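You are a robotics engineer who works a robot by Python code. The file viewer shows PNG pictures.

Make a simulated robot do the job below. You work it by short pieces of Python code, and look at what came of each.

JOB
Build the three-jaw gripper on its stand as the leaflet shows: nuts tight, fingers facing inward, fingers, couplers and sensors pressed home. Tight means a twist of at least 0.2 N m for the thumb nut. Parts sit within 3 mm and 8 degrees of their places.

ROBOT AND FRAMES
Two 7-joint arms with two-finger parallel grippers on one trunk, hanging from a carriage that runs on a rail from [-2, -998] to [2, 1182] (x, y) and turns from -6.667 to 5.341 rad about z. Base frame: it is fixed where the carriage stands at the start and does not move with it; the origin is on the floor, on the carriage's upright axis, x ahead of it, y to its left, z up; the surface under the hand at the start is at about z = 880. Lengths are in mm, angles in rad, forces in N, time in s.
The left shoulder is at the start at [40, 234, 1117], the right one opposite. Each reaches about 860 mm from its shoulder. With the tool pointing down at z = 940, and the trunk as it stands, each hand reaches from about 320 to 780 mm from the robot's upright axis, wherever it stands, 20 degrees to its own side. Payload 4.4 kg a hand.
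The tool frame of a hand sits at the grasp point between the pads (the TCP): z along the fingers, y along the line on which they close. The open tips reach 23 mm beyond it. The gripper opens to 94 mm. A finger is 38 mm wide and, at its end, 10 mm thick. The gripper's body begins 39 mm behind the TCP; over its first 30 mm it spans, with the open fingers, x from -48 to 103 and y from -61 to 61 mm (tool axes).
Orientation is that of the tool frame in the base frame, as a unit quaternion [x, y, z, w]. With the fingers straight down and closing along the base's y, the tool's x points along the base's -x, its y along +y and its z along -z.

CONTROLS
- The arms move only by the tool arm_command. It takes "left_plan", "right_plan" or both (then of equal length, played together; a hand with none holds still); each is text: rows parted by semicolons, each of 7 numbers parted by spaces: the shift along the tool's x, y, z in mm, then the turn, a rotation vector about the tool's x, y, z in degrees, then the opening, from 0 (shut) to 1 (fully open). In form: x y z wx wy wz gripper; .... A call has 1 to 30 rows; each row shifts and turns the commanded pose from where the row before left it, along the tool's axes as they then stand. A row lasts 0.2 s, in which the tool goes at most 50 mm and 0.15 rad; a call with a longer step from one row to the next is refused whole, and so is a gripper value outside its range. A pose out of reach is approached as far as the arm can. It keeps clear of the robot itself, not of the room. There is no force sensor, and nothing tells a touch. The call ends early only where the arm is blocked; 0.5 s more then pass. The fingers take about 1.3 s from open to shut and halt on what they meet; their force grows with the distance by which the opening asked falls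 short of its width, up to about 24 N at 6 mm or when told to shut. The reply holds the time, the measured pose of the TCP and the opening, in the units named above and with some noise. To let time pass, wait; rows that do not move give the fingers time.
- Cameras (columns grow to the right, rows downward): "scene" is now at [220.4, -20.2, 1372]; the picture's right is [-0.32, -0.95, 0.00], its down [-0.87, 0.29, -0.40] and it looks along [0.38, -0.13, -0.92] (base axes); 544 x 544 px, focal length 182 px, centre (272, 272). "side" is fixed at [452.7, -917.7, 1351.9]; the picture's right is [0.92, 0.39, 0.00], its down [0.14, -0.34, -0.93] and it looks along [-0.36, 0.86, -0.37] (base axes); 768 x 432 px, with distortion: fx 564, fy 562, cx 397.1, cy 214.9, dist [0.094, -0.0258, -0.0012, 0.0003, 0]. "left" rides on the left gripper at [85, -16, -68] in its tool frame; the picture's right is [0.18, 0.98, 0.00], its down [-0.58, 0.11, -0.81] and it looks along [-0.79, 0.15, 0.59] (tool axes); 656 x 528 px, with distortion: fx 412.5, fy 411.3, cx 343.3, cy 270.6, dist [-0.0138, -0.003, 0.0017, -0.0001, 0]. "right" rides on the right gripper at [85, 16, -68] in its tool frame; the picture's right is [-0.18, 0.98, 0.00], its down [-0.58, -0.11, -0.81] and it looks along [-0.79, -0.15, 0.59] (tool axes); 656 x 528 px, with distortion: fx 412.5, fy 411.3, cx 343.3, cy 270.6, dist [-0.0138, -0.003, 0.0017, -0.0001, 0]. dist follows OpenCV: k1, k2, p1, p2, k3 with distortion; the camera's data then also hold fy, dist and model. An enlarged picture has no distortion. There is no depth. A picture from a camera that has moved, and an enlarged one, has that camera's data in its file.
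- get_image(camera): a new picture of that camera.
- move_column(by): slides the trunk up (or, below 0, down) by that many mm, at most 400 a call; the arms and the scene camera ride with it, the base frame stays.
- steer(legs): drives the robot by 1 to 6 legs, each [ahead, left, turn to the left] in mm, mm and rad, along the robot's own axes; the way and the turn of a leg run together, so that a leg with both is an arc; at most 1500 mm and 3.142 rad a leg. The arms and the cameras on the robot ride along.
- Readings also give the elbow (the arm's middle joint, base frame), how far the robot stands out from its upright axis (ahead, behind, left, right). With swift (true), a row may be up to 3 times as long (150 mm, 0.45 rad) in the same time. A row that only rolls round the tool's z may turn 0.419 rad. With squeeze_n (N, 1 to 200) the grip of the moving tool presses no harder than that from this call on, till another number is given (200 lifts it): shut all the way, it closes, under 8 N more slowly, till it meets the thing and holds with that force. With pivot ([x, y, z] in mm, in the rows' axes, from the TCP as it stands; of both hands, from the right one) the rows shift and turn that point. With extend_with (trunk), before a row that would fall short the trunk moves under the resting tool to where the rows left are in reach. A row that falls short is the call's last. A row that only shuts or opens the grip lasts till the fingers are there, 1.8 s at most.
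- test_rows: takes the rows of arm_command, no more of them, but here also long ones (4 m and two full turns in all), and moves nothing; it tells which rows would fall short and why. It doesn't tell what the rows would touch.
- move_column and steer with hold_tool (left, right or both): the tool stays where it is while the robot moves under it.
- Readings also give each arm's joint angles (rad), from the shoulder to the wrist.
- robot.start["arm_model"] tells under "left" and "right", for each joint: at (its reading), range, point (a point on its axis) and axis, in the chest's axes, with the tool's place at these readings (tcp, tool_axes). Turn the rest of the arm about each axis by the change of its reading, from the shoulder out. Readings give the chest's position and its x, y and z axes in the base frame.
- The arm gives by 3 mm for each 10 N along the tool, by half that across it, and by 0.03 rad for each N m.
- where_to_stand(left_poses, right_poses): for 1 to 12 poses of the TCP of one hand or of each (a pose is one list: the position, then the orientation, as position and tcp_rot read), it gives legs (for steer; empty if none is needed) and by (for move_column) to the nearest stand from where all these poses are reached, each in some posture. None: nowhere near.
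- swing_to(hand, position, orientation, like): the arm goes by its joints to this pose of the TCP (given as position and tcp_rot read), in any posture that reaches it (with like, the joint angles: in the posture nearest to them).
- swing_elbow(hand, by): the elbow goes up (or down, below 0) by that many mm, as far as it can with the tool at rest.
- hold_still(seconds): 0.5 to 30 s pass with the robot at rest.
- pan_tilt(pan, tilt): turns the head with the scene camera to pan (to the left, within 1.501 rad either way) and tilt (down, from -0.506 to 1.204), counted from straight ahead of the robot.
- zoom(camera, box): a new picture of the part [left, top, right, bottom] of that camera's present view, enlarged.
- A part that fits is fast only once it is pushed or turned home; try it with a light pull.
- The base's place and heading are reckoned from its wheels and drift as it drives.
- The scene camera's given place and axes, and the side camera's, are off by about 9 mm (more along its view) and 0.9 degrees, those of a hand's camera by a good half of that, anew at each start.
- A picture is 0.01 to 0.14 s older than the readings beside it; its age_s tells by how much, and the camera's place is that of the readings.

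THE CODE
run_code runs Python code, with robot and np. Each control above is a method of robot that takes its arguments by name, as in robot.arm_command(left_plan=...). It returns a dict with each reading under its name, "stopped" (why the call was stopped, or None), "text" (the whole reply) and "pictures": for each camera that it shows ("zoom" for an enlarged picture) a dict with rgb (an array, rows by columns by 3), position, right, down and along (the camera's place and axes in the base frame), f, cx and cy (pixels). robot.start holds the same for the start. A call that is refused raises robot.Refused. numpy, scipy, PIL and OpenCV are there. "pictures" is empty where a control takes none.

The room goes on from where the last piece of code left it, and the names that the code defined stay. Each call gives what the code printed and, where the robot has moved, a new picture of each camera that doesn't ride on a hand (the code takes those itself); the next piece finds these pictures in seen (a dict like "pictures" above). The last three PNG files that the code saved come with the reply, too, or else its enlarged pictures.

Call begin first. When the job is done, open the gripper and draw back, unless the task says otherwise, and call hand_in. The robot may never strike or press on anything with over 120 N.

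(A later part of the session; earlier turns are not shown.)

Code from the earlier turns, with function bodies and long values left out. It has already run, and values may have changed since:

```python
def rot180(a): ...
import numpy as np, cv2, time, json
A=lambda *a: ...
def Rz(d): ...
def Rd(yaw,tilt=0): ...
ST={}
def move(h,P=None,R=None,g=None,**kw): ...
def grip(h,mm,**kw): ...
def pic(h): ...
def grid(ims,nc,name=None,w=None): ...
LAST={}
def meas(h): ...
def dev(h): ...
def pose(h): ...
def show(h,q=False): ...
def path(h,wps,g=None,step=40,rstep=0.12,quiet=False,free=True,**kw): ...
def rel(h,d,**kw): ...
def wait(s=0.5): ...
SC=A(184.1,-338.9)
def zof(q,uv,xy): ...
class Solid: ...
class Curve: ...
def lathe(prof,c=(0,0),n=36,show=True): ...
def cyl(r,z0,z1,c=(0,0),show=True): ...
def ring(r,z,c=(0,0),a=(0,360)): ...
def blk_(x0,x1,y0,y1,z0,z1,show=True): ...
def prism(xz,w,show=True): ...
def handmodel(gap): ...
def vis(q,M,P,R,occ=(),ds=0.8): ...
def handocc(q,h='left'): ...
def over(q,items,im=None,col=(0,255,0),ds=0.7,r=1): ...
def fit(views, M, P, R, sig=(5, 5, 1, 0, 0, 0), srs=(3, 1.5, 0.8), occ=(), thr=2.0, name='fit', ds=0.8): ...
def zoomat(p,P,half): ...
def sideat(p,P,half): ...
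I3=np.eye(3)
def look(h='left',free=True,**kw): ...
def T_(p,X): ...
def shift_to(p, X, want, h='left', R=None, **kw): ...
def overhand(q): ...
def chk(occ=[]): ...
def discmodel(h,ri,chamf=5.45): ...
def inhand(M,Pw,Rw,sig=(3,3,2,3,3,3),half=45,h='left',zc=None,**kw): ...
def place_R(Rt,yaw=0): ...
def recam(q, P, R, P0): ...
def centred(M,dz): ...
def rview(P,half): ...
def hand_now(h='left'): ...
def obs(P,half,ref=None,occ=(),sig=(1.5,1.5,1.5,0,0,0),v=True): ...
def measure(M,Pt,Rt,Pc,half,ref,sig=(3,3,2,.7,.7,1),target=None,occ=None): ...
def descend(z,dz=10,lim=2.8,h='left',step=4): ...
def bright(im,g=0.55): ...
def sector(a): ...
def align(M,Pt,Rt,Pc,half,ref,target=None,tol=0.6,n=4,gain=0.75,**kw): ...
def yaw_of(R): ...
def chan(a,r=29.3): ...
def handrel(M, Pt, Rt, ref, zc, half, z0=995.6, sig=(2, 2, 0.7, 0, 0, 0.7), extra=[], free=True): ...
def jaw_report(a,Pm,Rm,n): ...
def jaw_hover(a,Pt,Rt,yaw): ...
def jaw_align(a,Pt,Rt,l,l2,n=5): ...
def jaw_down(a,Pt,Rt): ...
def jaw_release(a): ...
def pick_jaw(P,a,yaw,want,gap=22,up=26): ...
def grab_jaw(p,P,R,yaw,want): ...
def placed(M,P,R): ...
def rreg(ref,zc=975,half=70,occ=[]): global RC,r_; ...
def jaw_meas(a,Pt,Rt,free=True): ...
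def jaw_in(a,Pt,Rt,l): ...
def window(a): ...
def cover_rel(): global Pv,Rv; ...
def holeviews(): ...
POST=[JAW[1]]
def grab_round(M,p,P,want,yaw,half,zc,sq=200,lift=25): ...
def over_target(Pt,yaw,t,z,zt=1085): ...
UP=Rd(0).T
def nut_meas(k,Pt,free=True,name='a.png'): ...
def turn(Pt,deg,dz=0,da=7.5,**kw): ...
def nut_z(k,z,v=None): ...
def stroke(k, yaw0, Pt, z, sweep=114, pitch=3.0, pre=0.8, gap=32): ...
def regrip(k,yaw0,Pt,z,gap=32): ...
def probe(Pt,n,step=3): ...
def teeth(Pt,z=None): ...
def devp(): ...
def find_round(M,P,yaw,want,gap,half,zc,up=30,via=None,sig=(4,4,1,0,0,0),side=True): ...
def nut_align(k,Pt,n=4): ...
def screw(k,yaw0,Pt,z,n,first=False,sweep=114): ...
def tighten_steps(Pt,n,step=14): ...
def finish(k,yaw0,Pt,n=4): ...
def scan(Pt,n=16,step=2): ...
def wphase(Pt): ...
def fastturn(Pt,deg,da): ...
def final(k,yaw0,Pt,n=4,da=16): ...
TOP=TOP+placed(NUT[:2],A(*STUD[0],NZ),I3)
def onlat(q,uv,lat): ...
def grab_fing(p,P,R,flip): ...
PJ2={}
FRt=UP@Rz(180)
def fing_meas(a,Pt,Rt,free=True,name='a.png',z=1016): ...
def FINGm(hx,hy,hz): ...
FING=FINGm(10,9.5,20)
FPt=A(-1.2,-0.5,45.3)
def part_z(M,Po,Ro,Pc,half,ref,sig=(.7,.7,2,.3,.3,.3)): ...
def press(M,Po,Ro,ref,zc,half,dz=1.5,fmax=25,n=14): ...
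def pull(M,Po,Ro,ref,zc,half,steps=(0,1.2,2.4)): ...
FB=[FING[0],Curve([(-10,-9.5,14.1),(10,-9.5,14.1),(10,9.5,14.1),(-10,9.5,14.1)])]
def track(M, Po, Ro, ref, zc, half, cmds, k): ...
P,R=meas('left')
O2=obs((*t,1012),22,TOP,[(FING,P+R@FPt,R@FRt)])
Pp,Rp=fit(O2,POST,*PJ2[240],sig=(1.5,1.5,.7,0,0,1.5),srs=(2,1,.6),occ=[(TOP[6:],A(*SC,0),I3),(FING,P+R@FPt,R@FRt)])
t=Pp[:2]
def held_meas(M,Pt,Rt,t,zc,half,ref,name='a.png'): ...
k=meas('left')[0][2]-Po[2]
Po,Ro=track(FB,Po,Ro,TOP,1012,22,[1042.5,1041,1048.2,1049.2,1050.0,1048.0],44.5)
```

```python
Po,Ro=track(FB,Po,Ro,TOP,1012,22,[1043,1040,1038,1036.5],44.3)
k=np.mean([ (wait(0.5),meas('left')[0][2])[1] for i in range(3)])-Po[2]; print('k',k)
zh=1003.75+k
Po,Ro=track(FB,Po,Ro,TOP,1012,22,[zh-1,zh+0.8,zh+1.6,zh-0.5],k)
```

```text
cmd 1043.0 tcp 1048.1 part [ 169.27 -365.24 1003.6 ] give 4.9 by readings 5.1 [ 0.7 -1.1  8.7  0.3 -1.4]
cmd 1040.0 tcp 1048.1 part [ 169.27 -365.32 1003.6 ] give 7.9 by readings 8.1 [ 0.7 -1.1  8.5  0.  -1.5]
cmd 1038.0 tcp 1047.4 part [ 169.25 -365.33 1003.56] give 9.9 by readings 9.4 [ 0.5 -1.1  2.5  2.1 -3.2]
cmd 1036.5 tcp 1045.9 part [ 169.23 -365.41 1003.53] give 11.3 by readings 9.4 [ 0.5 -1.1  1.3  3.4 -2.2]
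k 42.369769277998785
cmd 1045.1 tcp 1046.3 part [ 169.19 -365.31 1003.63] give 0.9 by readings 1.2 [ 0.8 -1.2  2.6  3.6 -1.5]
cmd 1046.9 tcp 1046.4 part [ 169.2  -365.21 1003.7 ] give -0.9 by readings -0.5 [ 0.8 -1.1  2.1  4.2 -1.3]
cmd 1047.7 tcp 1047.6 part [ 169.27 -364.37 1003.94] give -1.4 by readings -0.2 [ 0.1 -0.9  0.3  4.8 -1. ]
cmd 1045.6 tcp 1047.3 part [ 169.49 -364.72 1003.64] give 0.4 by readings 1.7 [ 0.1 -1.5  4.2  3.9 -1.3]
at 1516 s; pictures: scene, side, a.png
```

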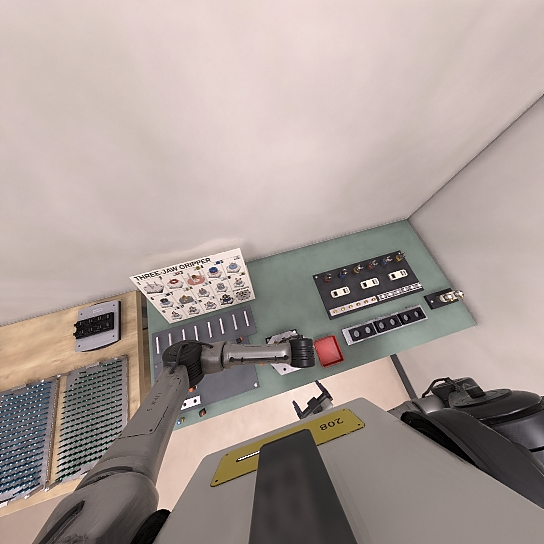

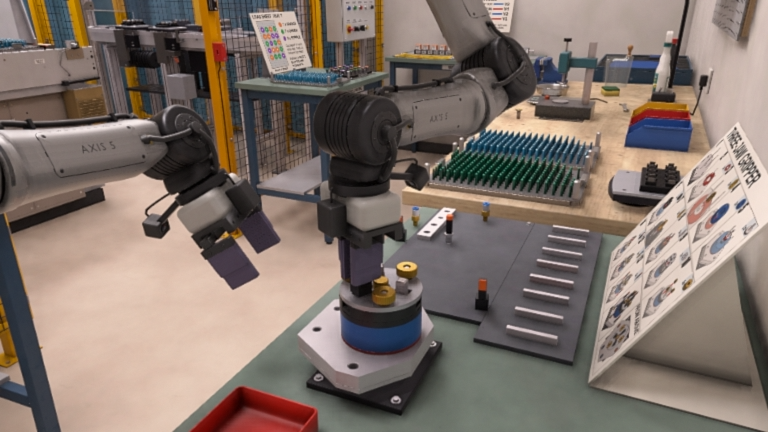

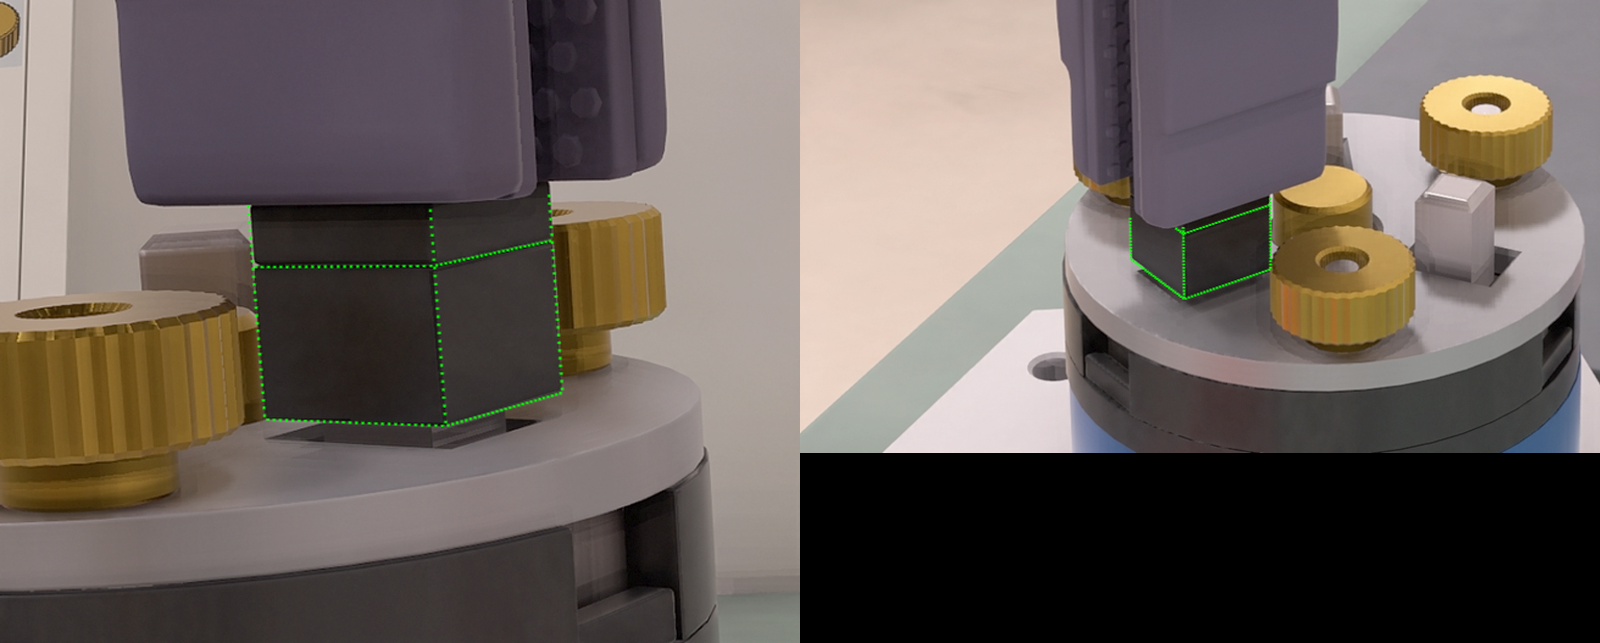

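```python
Po,Ro=track(FB,Po,Ro,TOP,1012,22,[1040.5],43)
stiff=Po[2]>1003.4
Po,Ro=track(FB,Po,Ro,TOP,1012,22,[1046.3],43)
def release(gap=26,up=50):
    grip('left',gap); wait(0.6); print('gap',ST['left_finger_gap']); assert ST['left_finger_gap']>gap-4
    rel('left',(0,0,up),step=8,free=False)
if stiff:
    release()
    O2=obs((*t,1030),36,TOP,[(FING,Po,Ro)]); Pf,Rf=fit(O2,FING,Po,Ro,sig=(1,1,.7,1,1,1),srs=(1.6,1,.6),occ=[(TOP[6:],A(*SC,0),I3)])
    PF={240:(Pf,Rf)}; MOUNTED=placed(FING,Pf,Rf)
    grid([bright(over(o,[(FING,Pf,Rf)],r=.5),.7) for o in O2],2,'a.png',w=900)
```

```text
cmd 1040.5 tcp 1047.2 part [ 169.53 -364.81 1003.58] give 6.1 by readings 6.7 [ 0.1 -1.5  1.8  3.1 -1.7]
cmd 1046.3 tcp 1047.4 part [ 169.57 -364.53 1003.64] give 0.3 by readings 1.1 [ 1.  -0.8 -2.2  4.8 -0.6]
gap 25.5
gap 25.5
l [ 169.59 -364.47 1096.3 ] yaw -120.2 dev [ 0.9 -0.5  0.1 -3.6  4.7 -0.3] gap 25.5  
reg right [ 0.06 -0.32 -0.01]
reg side [0.25 0.26 0.37]
fit [ 169.47 -364.54 1003.51] rot [-0.    0.41 59.66] n 922 med 0.13
at 1522 s; pictures: scene, side, a.png
```

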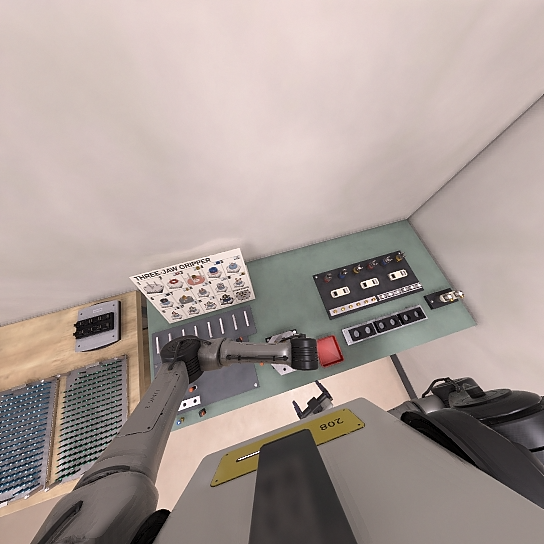

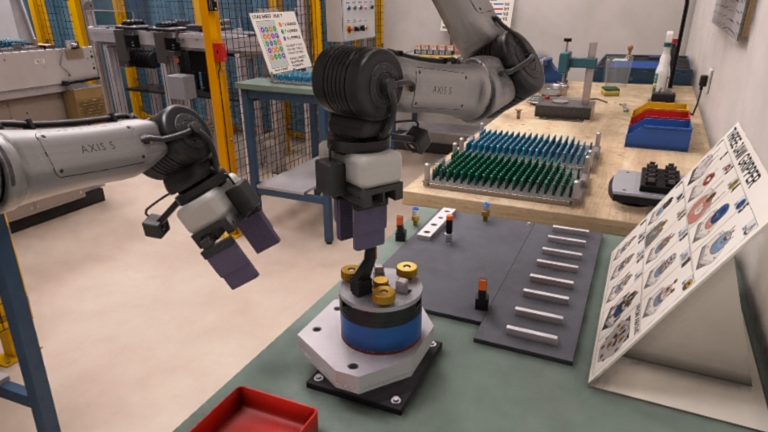

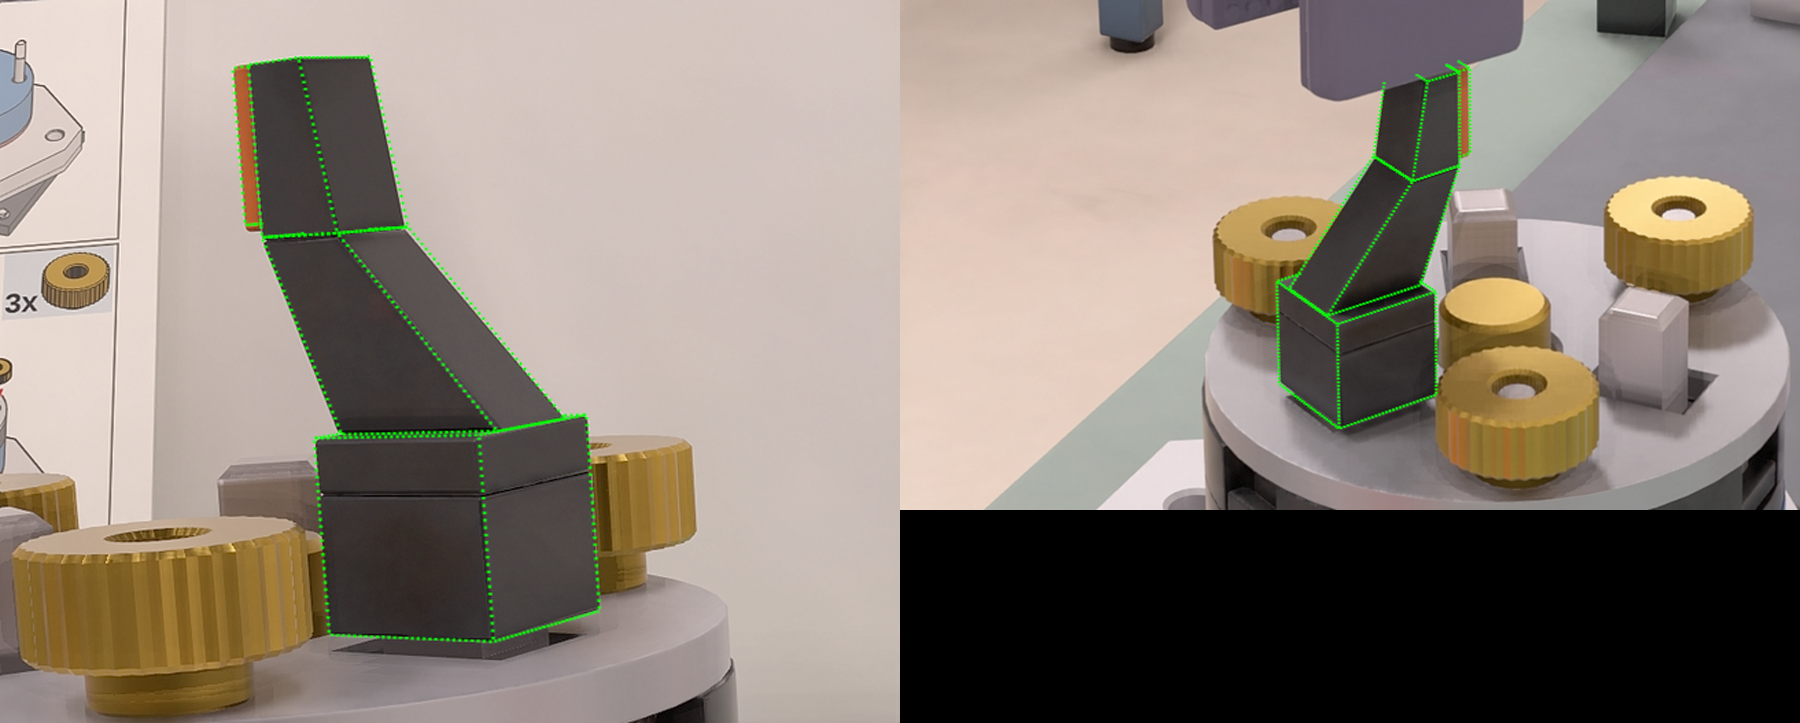

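```python
FW=A(0,-0.4,44.2)
def find_fing(P,a,flip,yaw,via,zt=1125):
    Rg=Rd(yaw); Pg=A(P)+A(0,0,48)-Rg@FW; P0=pose('left')[0]
    path('left',[((P0[0],P0[1],zt),None)]+via+[((Pg[0],Pg[1],1030),Rg),(Pg,None,15)],g=40/94,step=35,quiet=True)
    p=look(); q=zoomat(p,A(P)+A(0,0,28),40); so=sideat(p,A(P)+A(0,0,28),40)
    Pf,Rf=fit([q],FING,P,Rz(a),sig=(3,3,1.2,0,0,4),srs=(3,2,1,.6)); print(T_(p,Pf))
    grid([bright(over(q,[(FING,Pf,Rf)],r=.6),.7),over(so,[(FING,Pf,Rf)],r=.6)],2,'a.png',w=800); return p,q,so,Pf,Rf
p,q,so,Pf,Rf=find_fing(A(268.3,-150.05,888.8),-78.2,0,-78.2,[((230,-230,1125),Rd(-95))])
fit([q,so],FING,Pf,Rf,sig=(3,3,2,0,0,2),srs=(2,1,.6))
```

```text
fit [ 268.   -149.07  888.44] rot [  0.     0.   -78.51] n 463 med 0.18
[ 0.51  0.31 91.62]
fit [ 268.43 -149.27  888.1 ] rot [  0.     0.   -77.79] n 898 med 0.18
at 1526 s; pictures: scene, side, a.png
```

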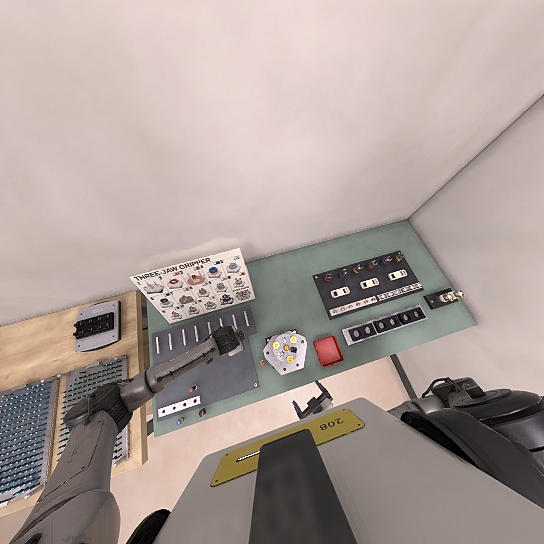

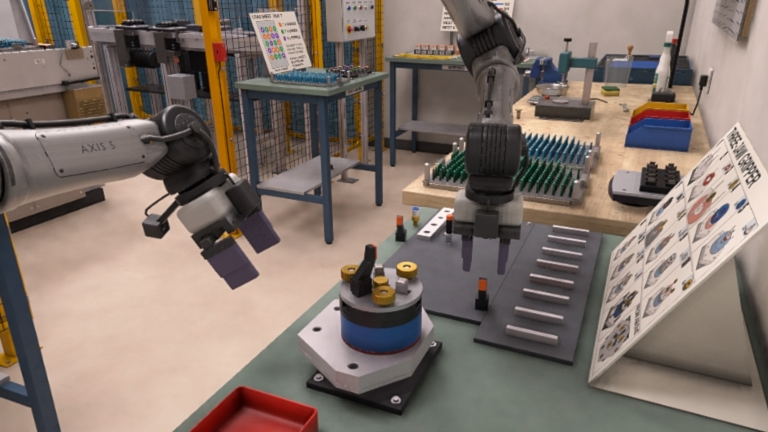

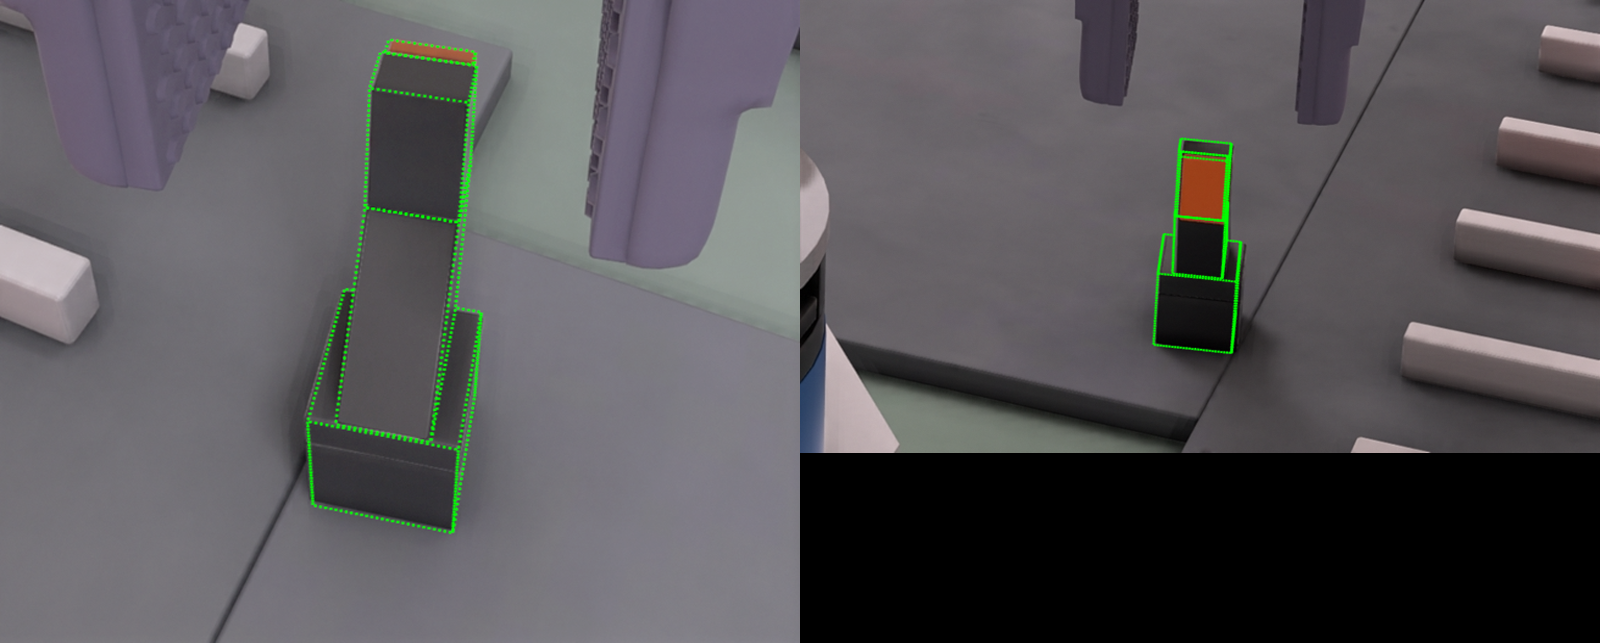

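```python
FW=A(0,-0.4,44.8)
Pt0,FPt,FRt=grab_fing(p,A(268.2,-149.2,888.1),Rz(-78.2),0)
```

```text
l [ 268.84 -149.16  935.09] yaw -78.2 dev [-0.5 -0.2 -1.8 -4.4  1.   1. ] gap 39.5  
fit [ 268.52 -149.47  888.12] rot [  0.     0.   -78.21] n 828 med 0.13
in tool [ 0.24 -0.01 46.2 ]
l [ 268.99 -149.12  933.07] yaw -78.2 dev [ 0.6  0.2 -0.8 -2.2 -2.  -0.5] gap 39.5  
fit [ 268.06 -149.37  888.06] rot [  0.     0.   -78.22] n 809 med 0.18
in tool [ 0.42 -1.47 44.78]
l [ 268.32 -149.1   932.91] yaw -78.2 dev [0.6 1.1 1.  1.1 1.6 2. ] gap 39.5  
fit [ 268.55 -150.02  888.15] rot [  0.     0.   -78.26] n 817 med 0.13
in tool [-0.87 -0.54 45.39]
gap 11.6
l [ 268.75 -149.    958.41] yaw -78.2 dev [-0.2  1.5  1.3  0.8  2.3  1.6] gap 11.6  
fit [ 267.61 -149.61  913.42] rot [ -0.05   0.03 -78.11] n 233 med 0.11
in tool [-0.22 -0.64 45.36]
rot in tool [-0.02  0.13  0.02]
at 1533 s; pictures: scene, side, a.png
```

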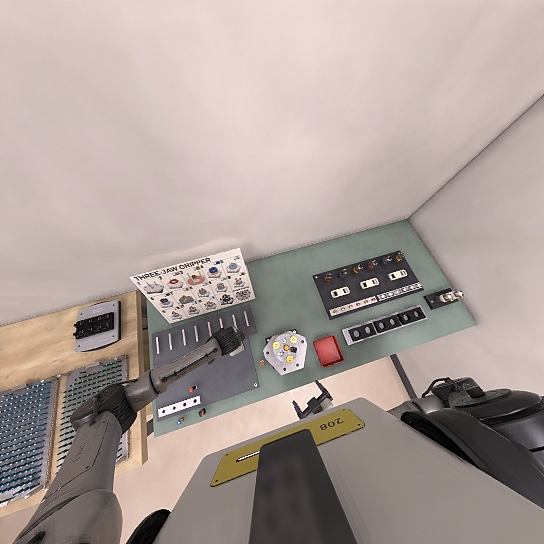

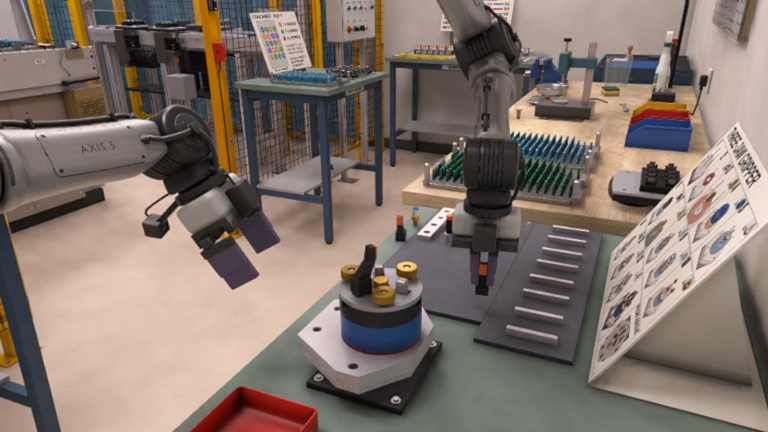

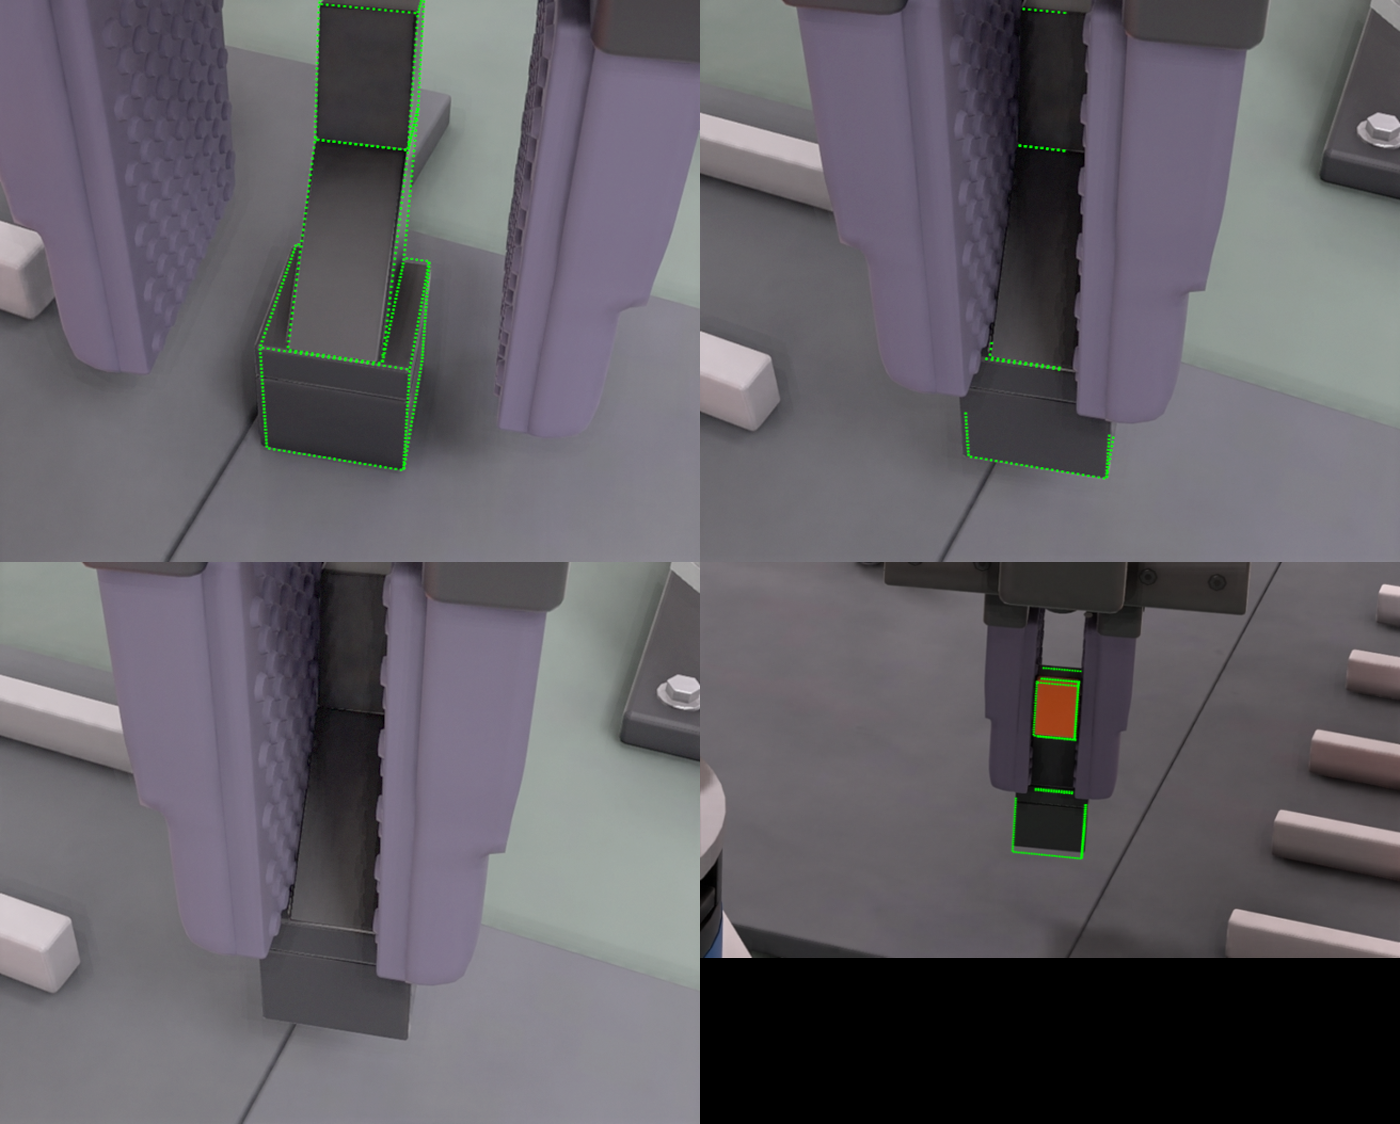

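```python
FPt=A(-0.5,-0.5,45.0); FRt=UP
t=PJ2[120][0][:2]
Rg=Rd(-60.1); Pg=A(*t,1023)-Rg@FPt
path('left',[((268,-149,1060),None),((200,-260,1125),Rg),((Pg[0],Pg[1],1125),None)],step=35,quiet=True); look()
move('left',Pg,Rg,step=10); look()
Pm,Po=fing_meas(120,FPt,FRt)
```

```text
l [ 170.58 -314.09 1068.  ] yaw -60.1 dev [-1.5  0.4  2.3  0.   0.  -2.7] gap 11.6  
offset [-1.63  1.9 ] z 1023.9 rot [  0.23   0.05 -60.24] by readings [-0.58  0.89] 1023.6
hand offset [-1.87  1.42] z 1024.2 yaw err -0.1 -0.2
at 1539 s; pictures: scene, side, a.png
```

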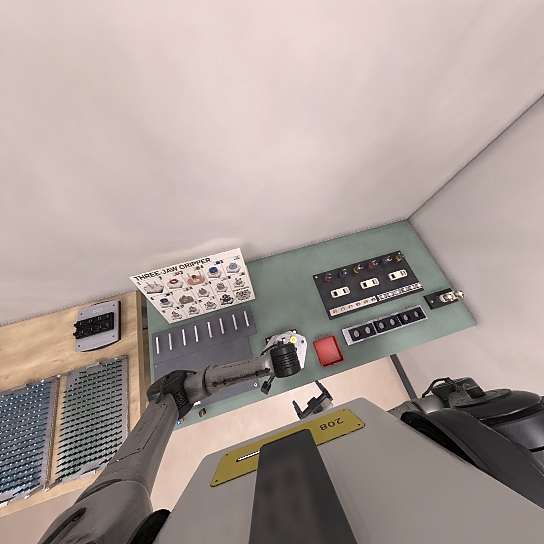

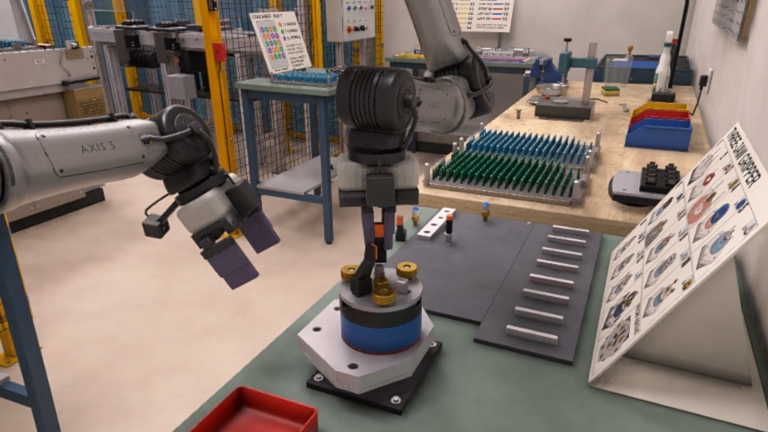

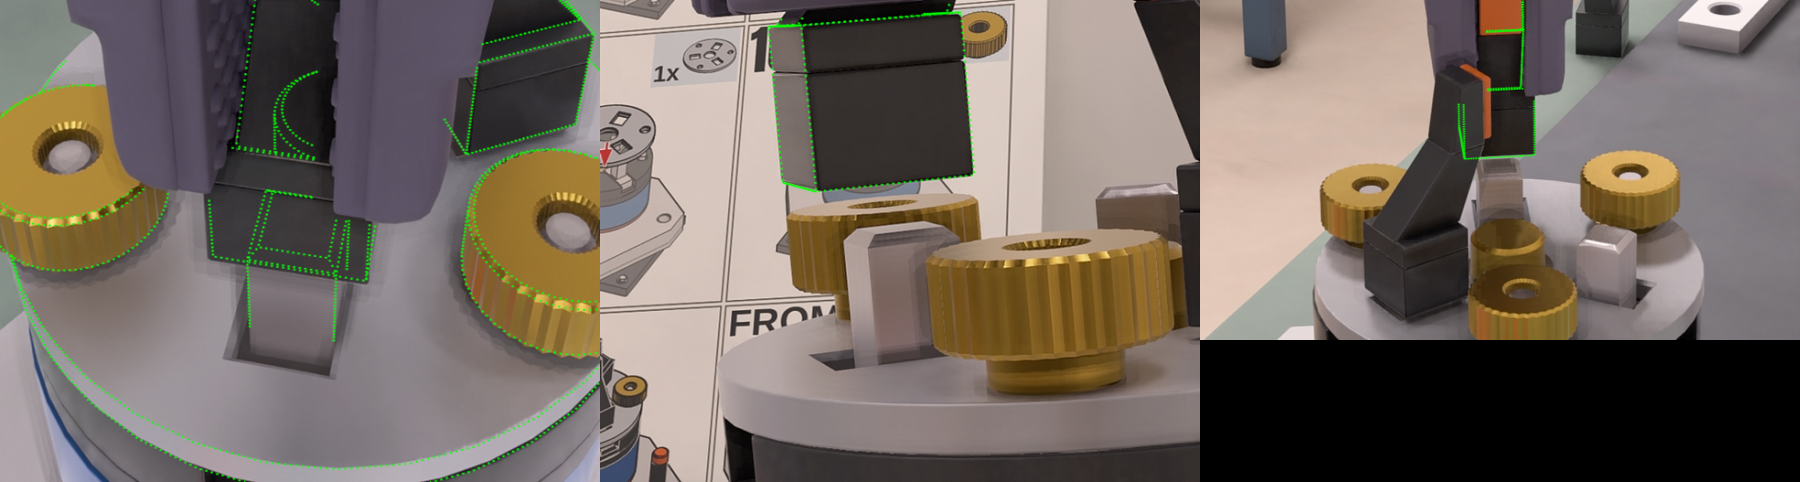

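```python
def fing_seat(a,Pm,Po):
    t=PJ2[a][0][:2]; ref=TOP+MOUNTED
    for i in range(5):
        e=0.4*Pm[:2]+0.6*Po[:2]-t
        if np.linalg.norm(e)<0.7: break
        assert np.linalg.norm(e)<5
        rel('left',(*(-0.75*e),-0.7),quiet=True); Pm,Po=fing_meas(a,FPt,FRt,name='b.png')
    e=0.4*Pm[:2]+0.6*Po[:2]-t; assert np.linalg.norm(e)<1.2
    k=FPt[2]
    assert descend(1008+k,dz=3,step=2,lim=2.8)
    Po,Ro=track(FB,A(*t,1008),PJ2[a][1],ref,1012,22,[z+k for z in(1006.5,1005,1004,1003,1002,1000.5,999,997.5)],k)
    return Po,Ro
Po,Ro=fing_seat(120,Pm,Po)
```

```text
offset [-0.85  0.2 ] z 1023.7 rot [  0.23   0.03 -60.25] by readings [-0.68  0.19] 1024.0
hand offset [-0.91 -0.44] z 1023.8 yaw err -0.0 -0.2
offset [ 0.1 -0.1] z 1022.6 rot [  0.17   0.06 -60.18] by readings [-0.48 -1.41] 1022.3
hand offset [-0.06 -0.59] z 1022.9 yaw err -0.1 -0.1
down at 1053.0 [ 0.9  1.6 -1.   0.6  0.  -1.1]
cmd 1051.5 tcp 1050.3 part [ 170.43 -314.33 1005.64] give -0.9 by readings -1.2 [ 0.6  1.1  0.1  0.4 -0.6]
cmd 1050.0 tcp 1049.3 part [ 170.65 -314.2  1004.51] give -0.5 by readings -0.7 [ 0.1  0.9  0.4  0.5 -0.4]
cmd 1049.0 tcp 1048.9 part [ 170.64 -314.48 1003.7 ] give -0.3 by readings -0.1 [ 0.1  0.1 -1.7  0.9 -1.7]
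cmd 1048.0 tcp 1048.9 part [ 170.64 -314.52 1003.67] give 0.7 by readings 0.9 [ 0.1  0.1 -1.5  0.7 -1.6]
cmd 1047.0 tcp 1049.4 part [ 170.76 -314.67 1003.68] give 1.7 by readings 2.4 [ 0.3 -0.3  0.1  2.8 -1.6]
cmd 1045.5 tcp 1048.8 part [ 170.77 -314.74 1003.57] give 3.1 by readings 3.3 [ 0.  -0.  -0.5  0.4 -1.3]
cmd 1044.0 tcp 1048.7 part [ 170.8  -314.71 1003.55] give 4.6 by readings 4.7 [ 0.1  0.3 -4.1 -0.8 -0.6]
cmd 1042.5 tcp 1048.4 part [ 170.88 -314.83 1003.52] give 6.0 by readings 5.9 [-0.3 -0.4 -5.9 -1.8 -1.5]
at 1553 s; pictures: scene, side, b.png, a.png
```

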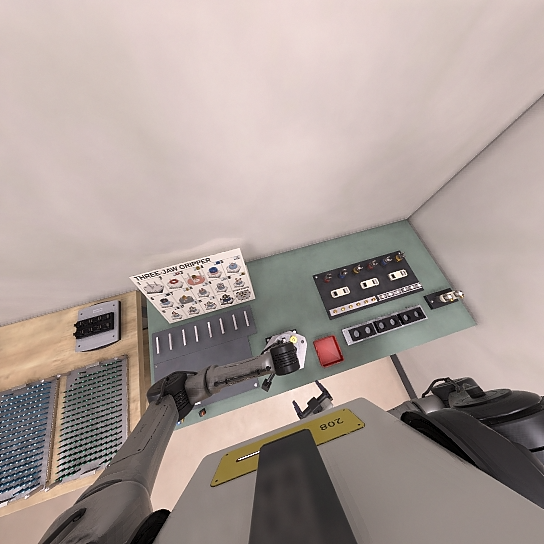

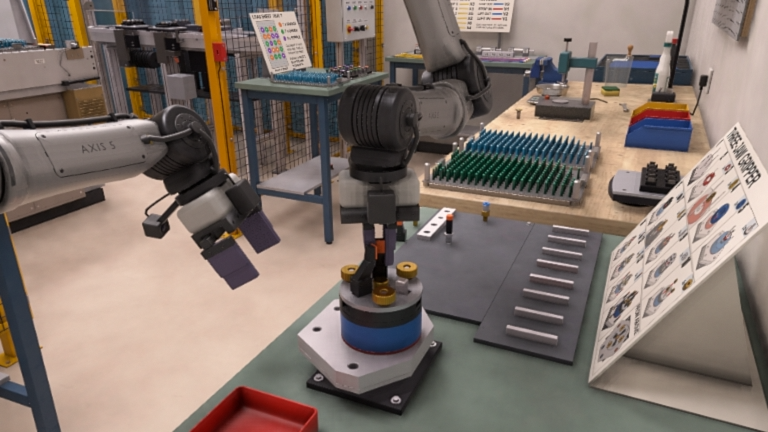

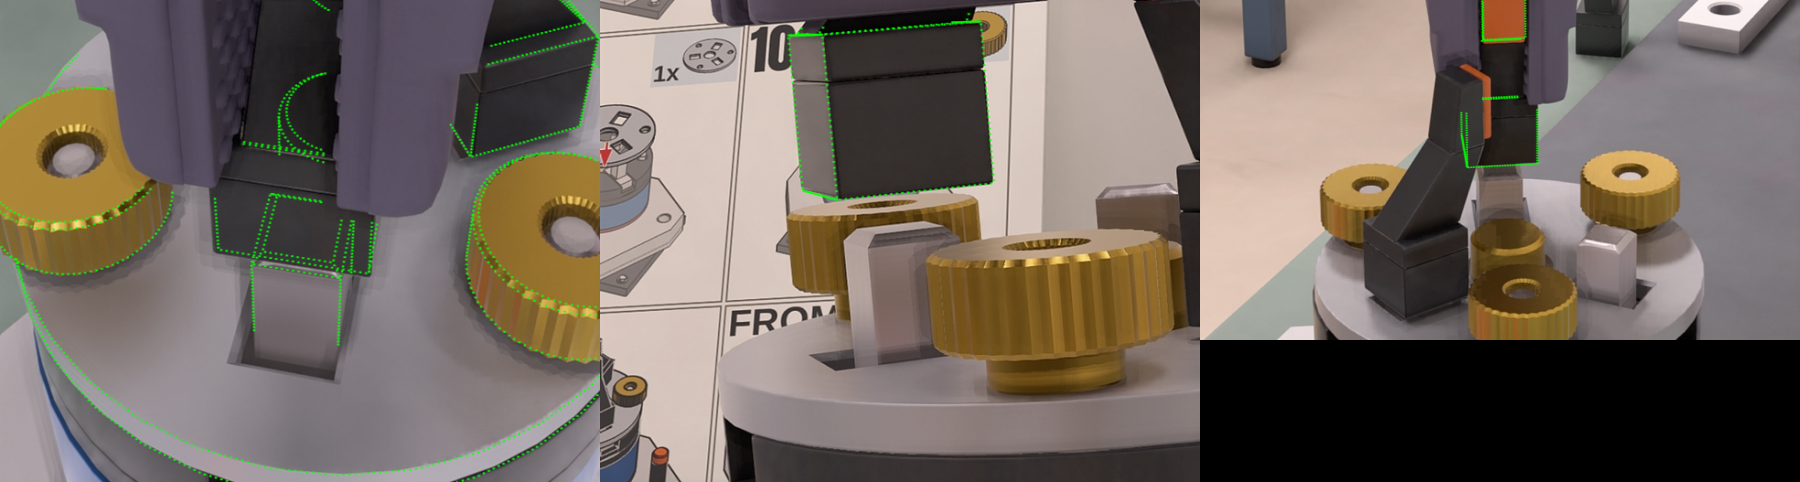

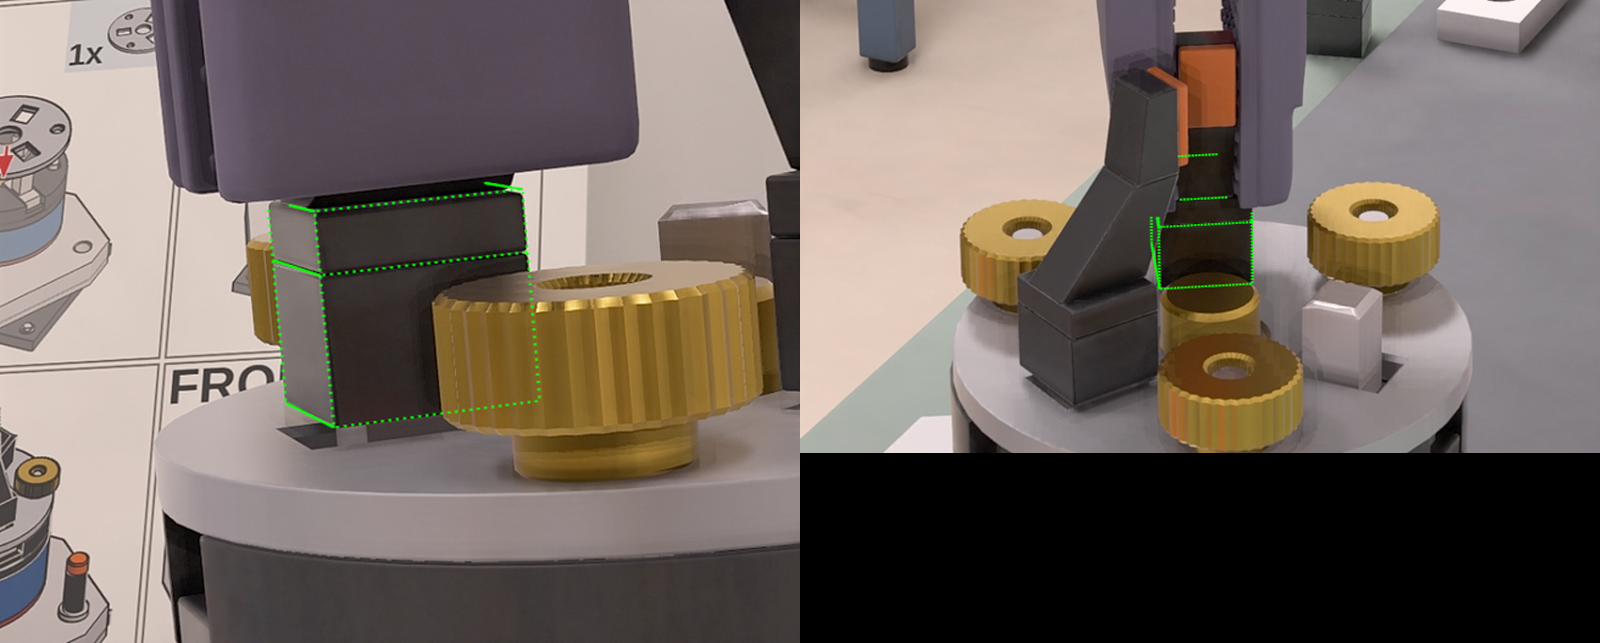

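```python
def fing_check(a,Po,Ro,k):
    ref=TOP+MOUNTED; zh=1003.7+k
    Po,Ro=track(FB,Po,Ro,ref,1012,22,[zh-7.5],k); z1=Po[2]
    Po,Ro=track(FB,Po,Ro,ref,1012,22,[zh-0.5,zh+1.0,zh+1.9],k); z2=Po[2]
    Po,Ro=track(FB,Po,Ro,ref,1012,22,[zh-2,zh-6],k); z3=Po[2]
    Po,Ro=track(FB,Po,Ro,ref,1012,22,[zh-0.7],k)
    return Po,Ro,(z2<1004.2 and abs(z3-z1)<0.2 and z1>1003.35)
def fing_done(a,Po,Ro):
    global MOUNTED
    release(24); t=Po[:2]
    O2=obs((*SC,1030),45,TOP+MOUNTED,[(FING,Po,Ro)]); Pf,Rf=fit(O2,FING,Po,Ro,sig=(1,1,.7,1,1,1),srs=(1.6,1,.6),occ=[(TOP[6:]+MOUNTED,A(*SC,0),I3)])
    PF[a]=(Pf,Rf); MOUNTED=MOUNTED+placed(FING,Pf,Rf)
    grid([bright(over(o,[(FING,Pf,Rf)],r=.5),.7) for o in O2],2,'a.png',w=900)
Po,Ro,ok=fing_check(120,Po,Ro,45.0); print(ok)
if ok: fing_done(120,Po,Ro)
```

```text
cmd 1041.2 tcp 1048.4 part [ 171.05 -315.17 1003.75] give 7.5 by readings 7.2 [ 1.1 -1.  -7.7 -2.9 -1.3]
cmd 1048.2 tcp 1047.4 part [ 171.03 -315.16 1003.74] give 0.5 by readings -0.8 [ 0.4 -1.6 -7.2 -3.1 -0.5]
cmd 1049.7 tcp 1048.0 part [ 170.7  -314.62 1003.76] give -0.9 by readings -1.7 [ 0.2 -0.9 -6.2 -2.1 -0.7]
cmd 1050.6 tcp 1048.7 part [ 170.35 -314.35 1003.82] give -1.8 by readings -1.9 [ 0.4 -0.1 -2.6 -2.1 -0.3]
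cmd 1046.7 tcp 1048.6 part [ 170.32 -314.41 1003.75] give 2.1 by readings 1.9 [ 0.5 -0.2 -1.6 -0.8  0.3]
cmd 1042.7 tcp 1048.5 part [ 170.32 -314.56 1003.67] give 6.0 by readings 5.8 [ 0.4 -0.4 -3.3 -3.4  0.2]
cmd 1048.0 tcp 1048.6 part [ 170.41 -314.7  1003.76] give 0.8 by readings 0.6 [ 0.6 -0.6 -2.1 -2.1  0.4]
True
gap 23.6
gap 23.6
l [ 170.65 -315.38 1098.  ] yaw -60.2 dev [-0.2 -0.9  0.2 -2.1 -0.7  0.6] gap 23.6  
reg right [ 0.02 -0.13 -0.03]
reg side [0.2  0.23 0.35]
fit [ 170.09 -314.09 1003.54] rot [  0.38   0.08 -60.06] n 705 med 0.16
at 1564 s; pictures: scene, side, a.png
```

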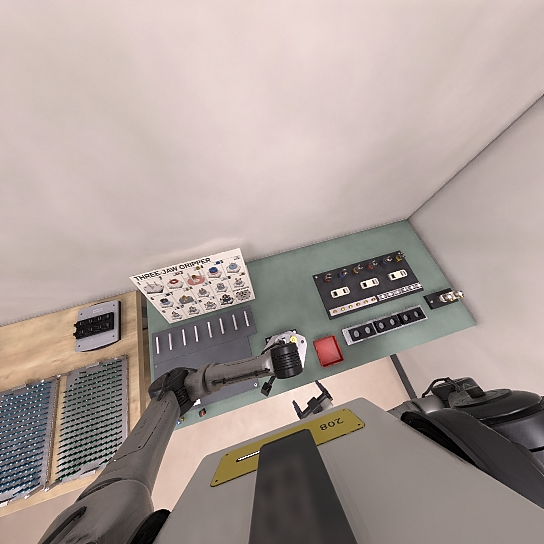

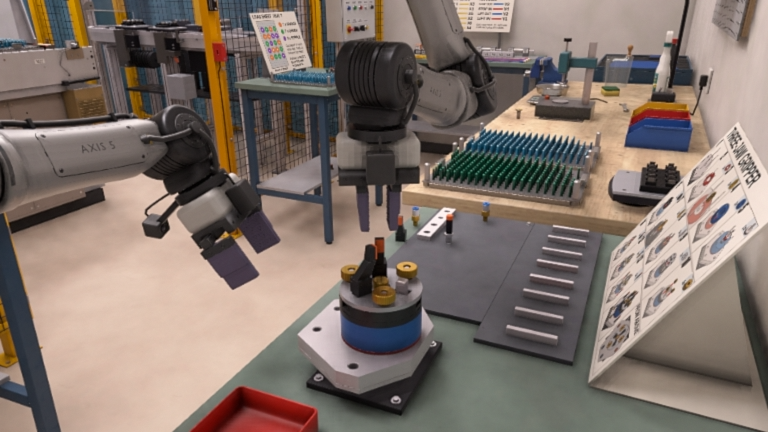

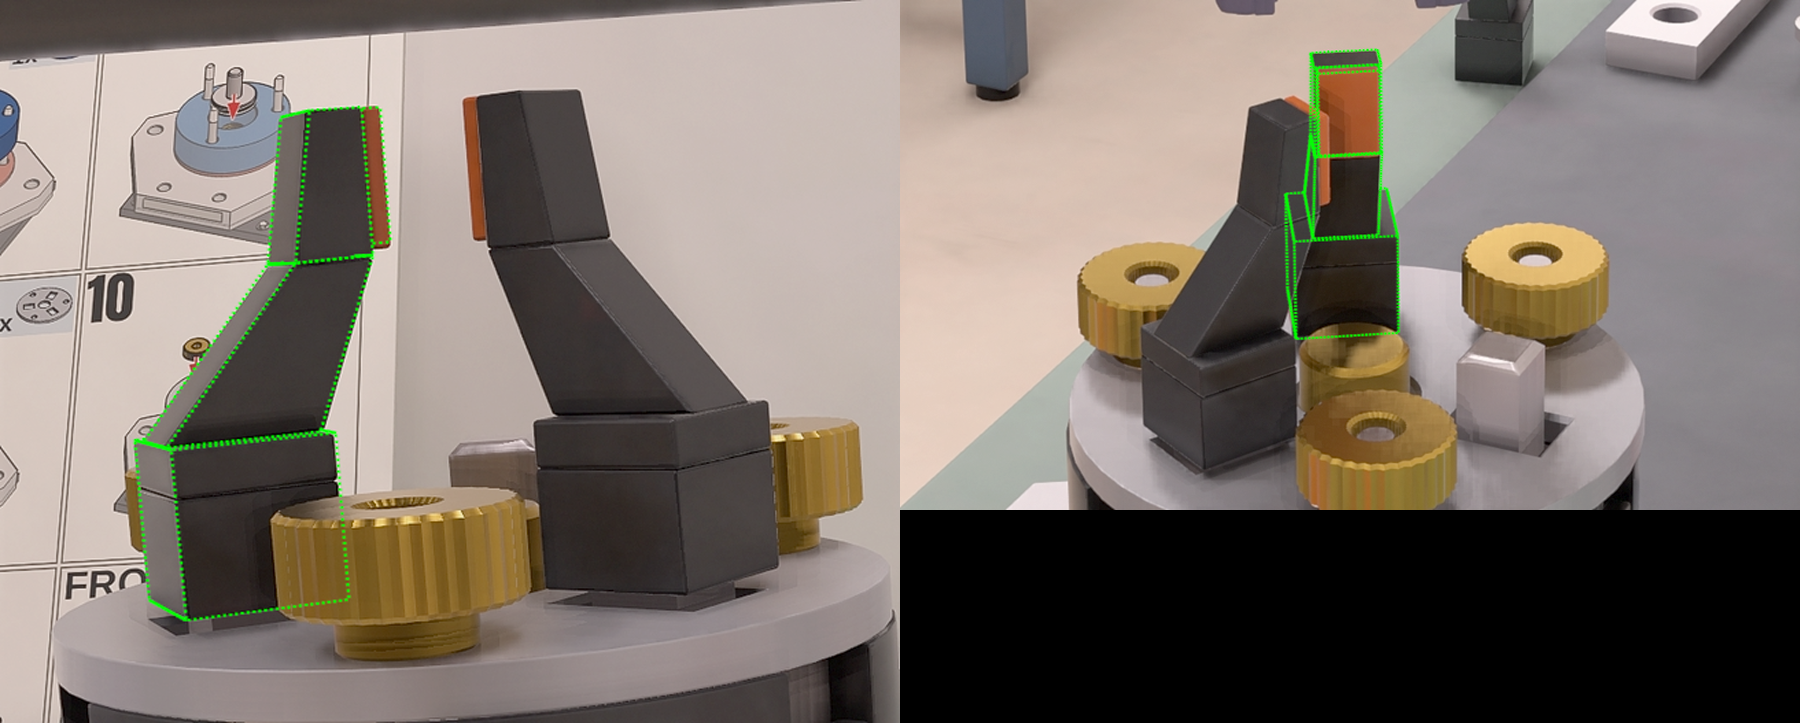

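```python
path('left',[((170,-315,1125),None),((120,-120,1110),Rd(-80)),((43,42,1040),Rd(-90)),((43,42,1000),None,15)],g=40/94,step=35)
p=look(); q=zoomat(p,A(41,47,908),50); so=sideat(p,A(41,47,908),50)
grid([rot180(p['rgb']),over(q,[(FING,(41,47,880),Rz(-90))],r=.6),over(so,[(FING,(41,47,880),Rz(-90))],r=.6)],3,'a.png',w=620); show('left',True)
```

```text
l [  43.   42. 1000.] yaw -90.0 dev [-1.   1.   0.4  2.8  0.   4.2] gap 39.6  
l [  42.62   42.58 1000.57] yaw -89.9 dev [-0.3  0.4  0.4  2.7  0.1  2.6] gap 39.6 [ 0.26  1.18 -1.86  2.16 -0.02 -0.97  0.12]
at 1568 s; pictures: scene, side, a.png
```

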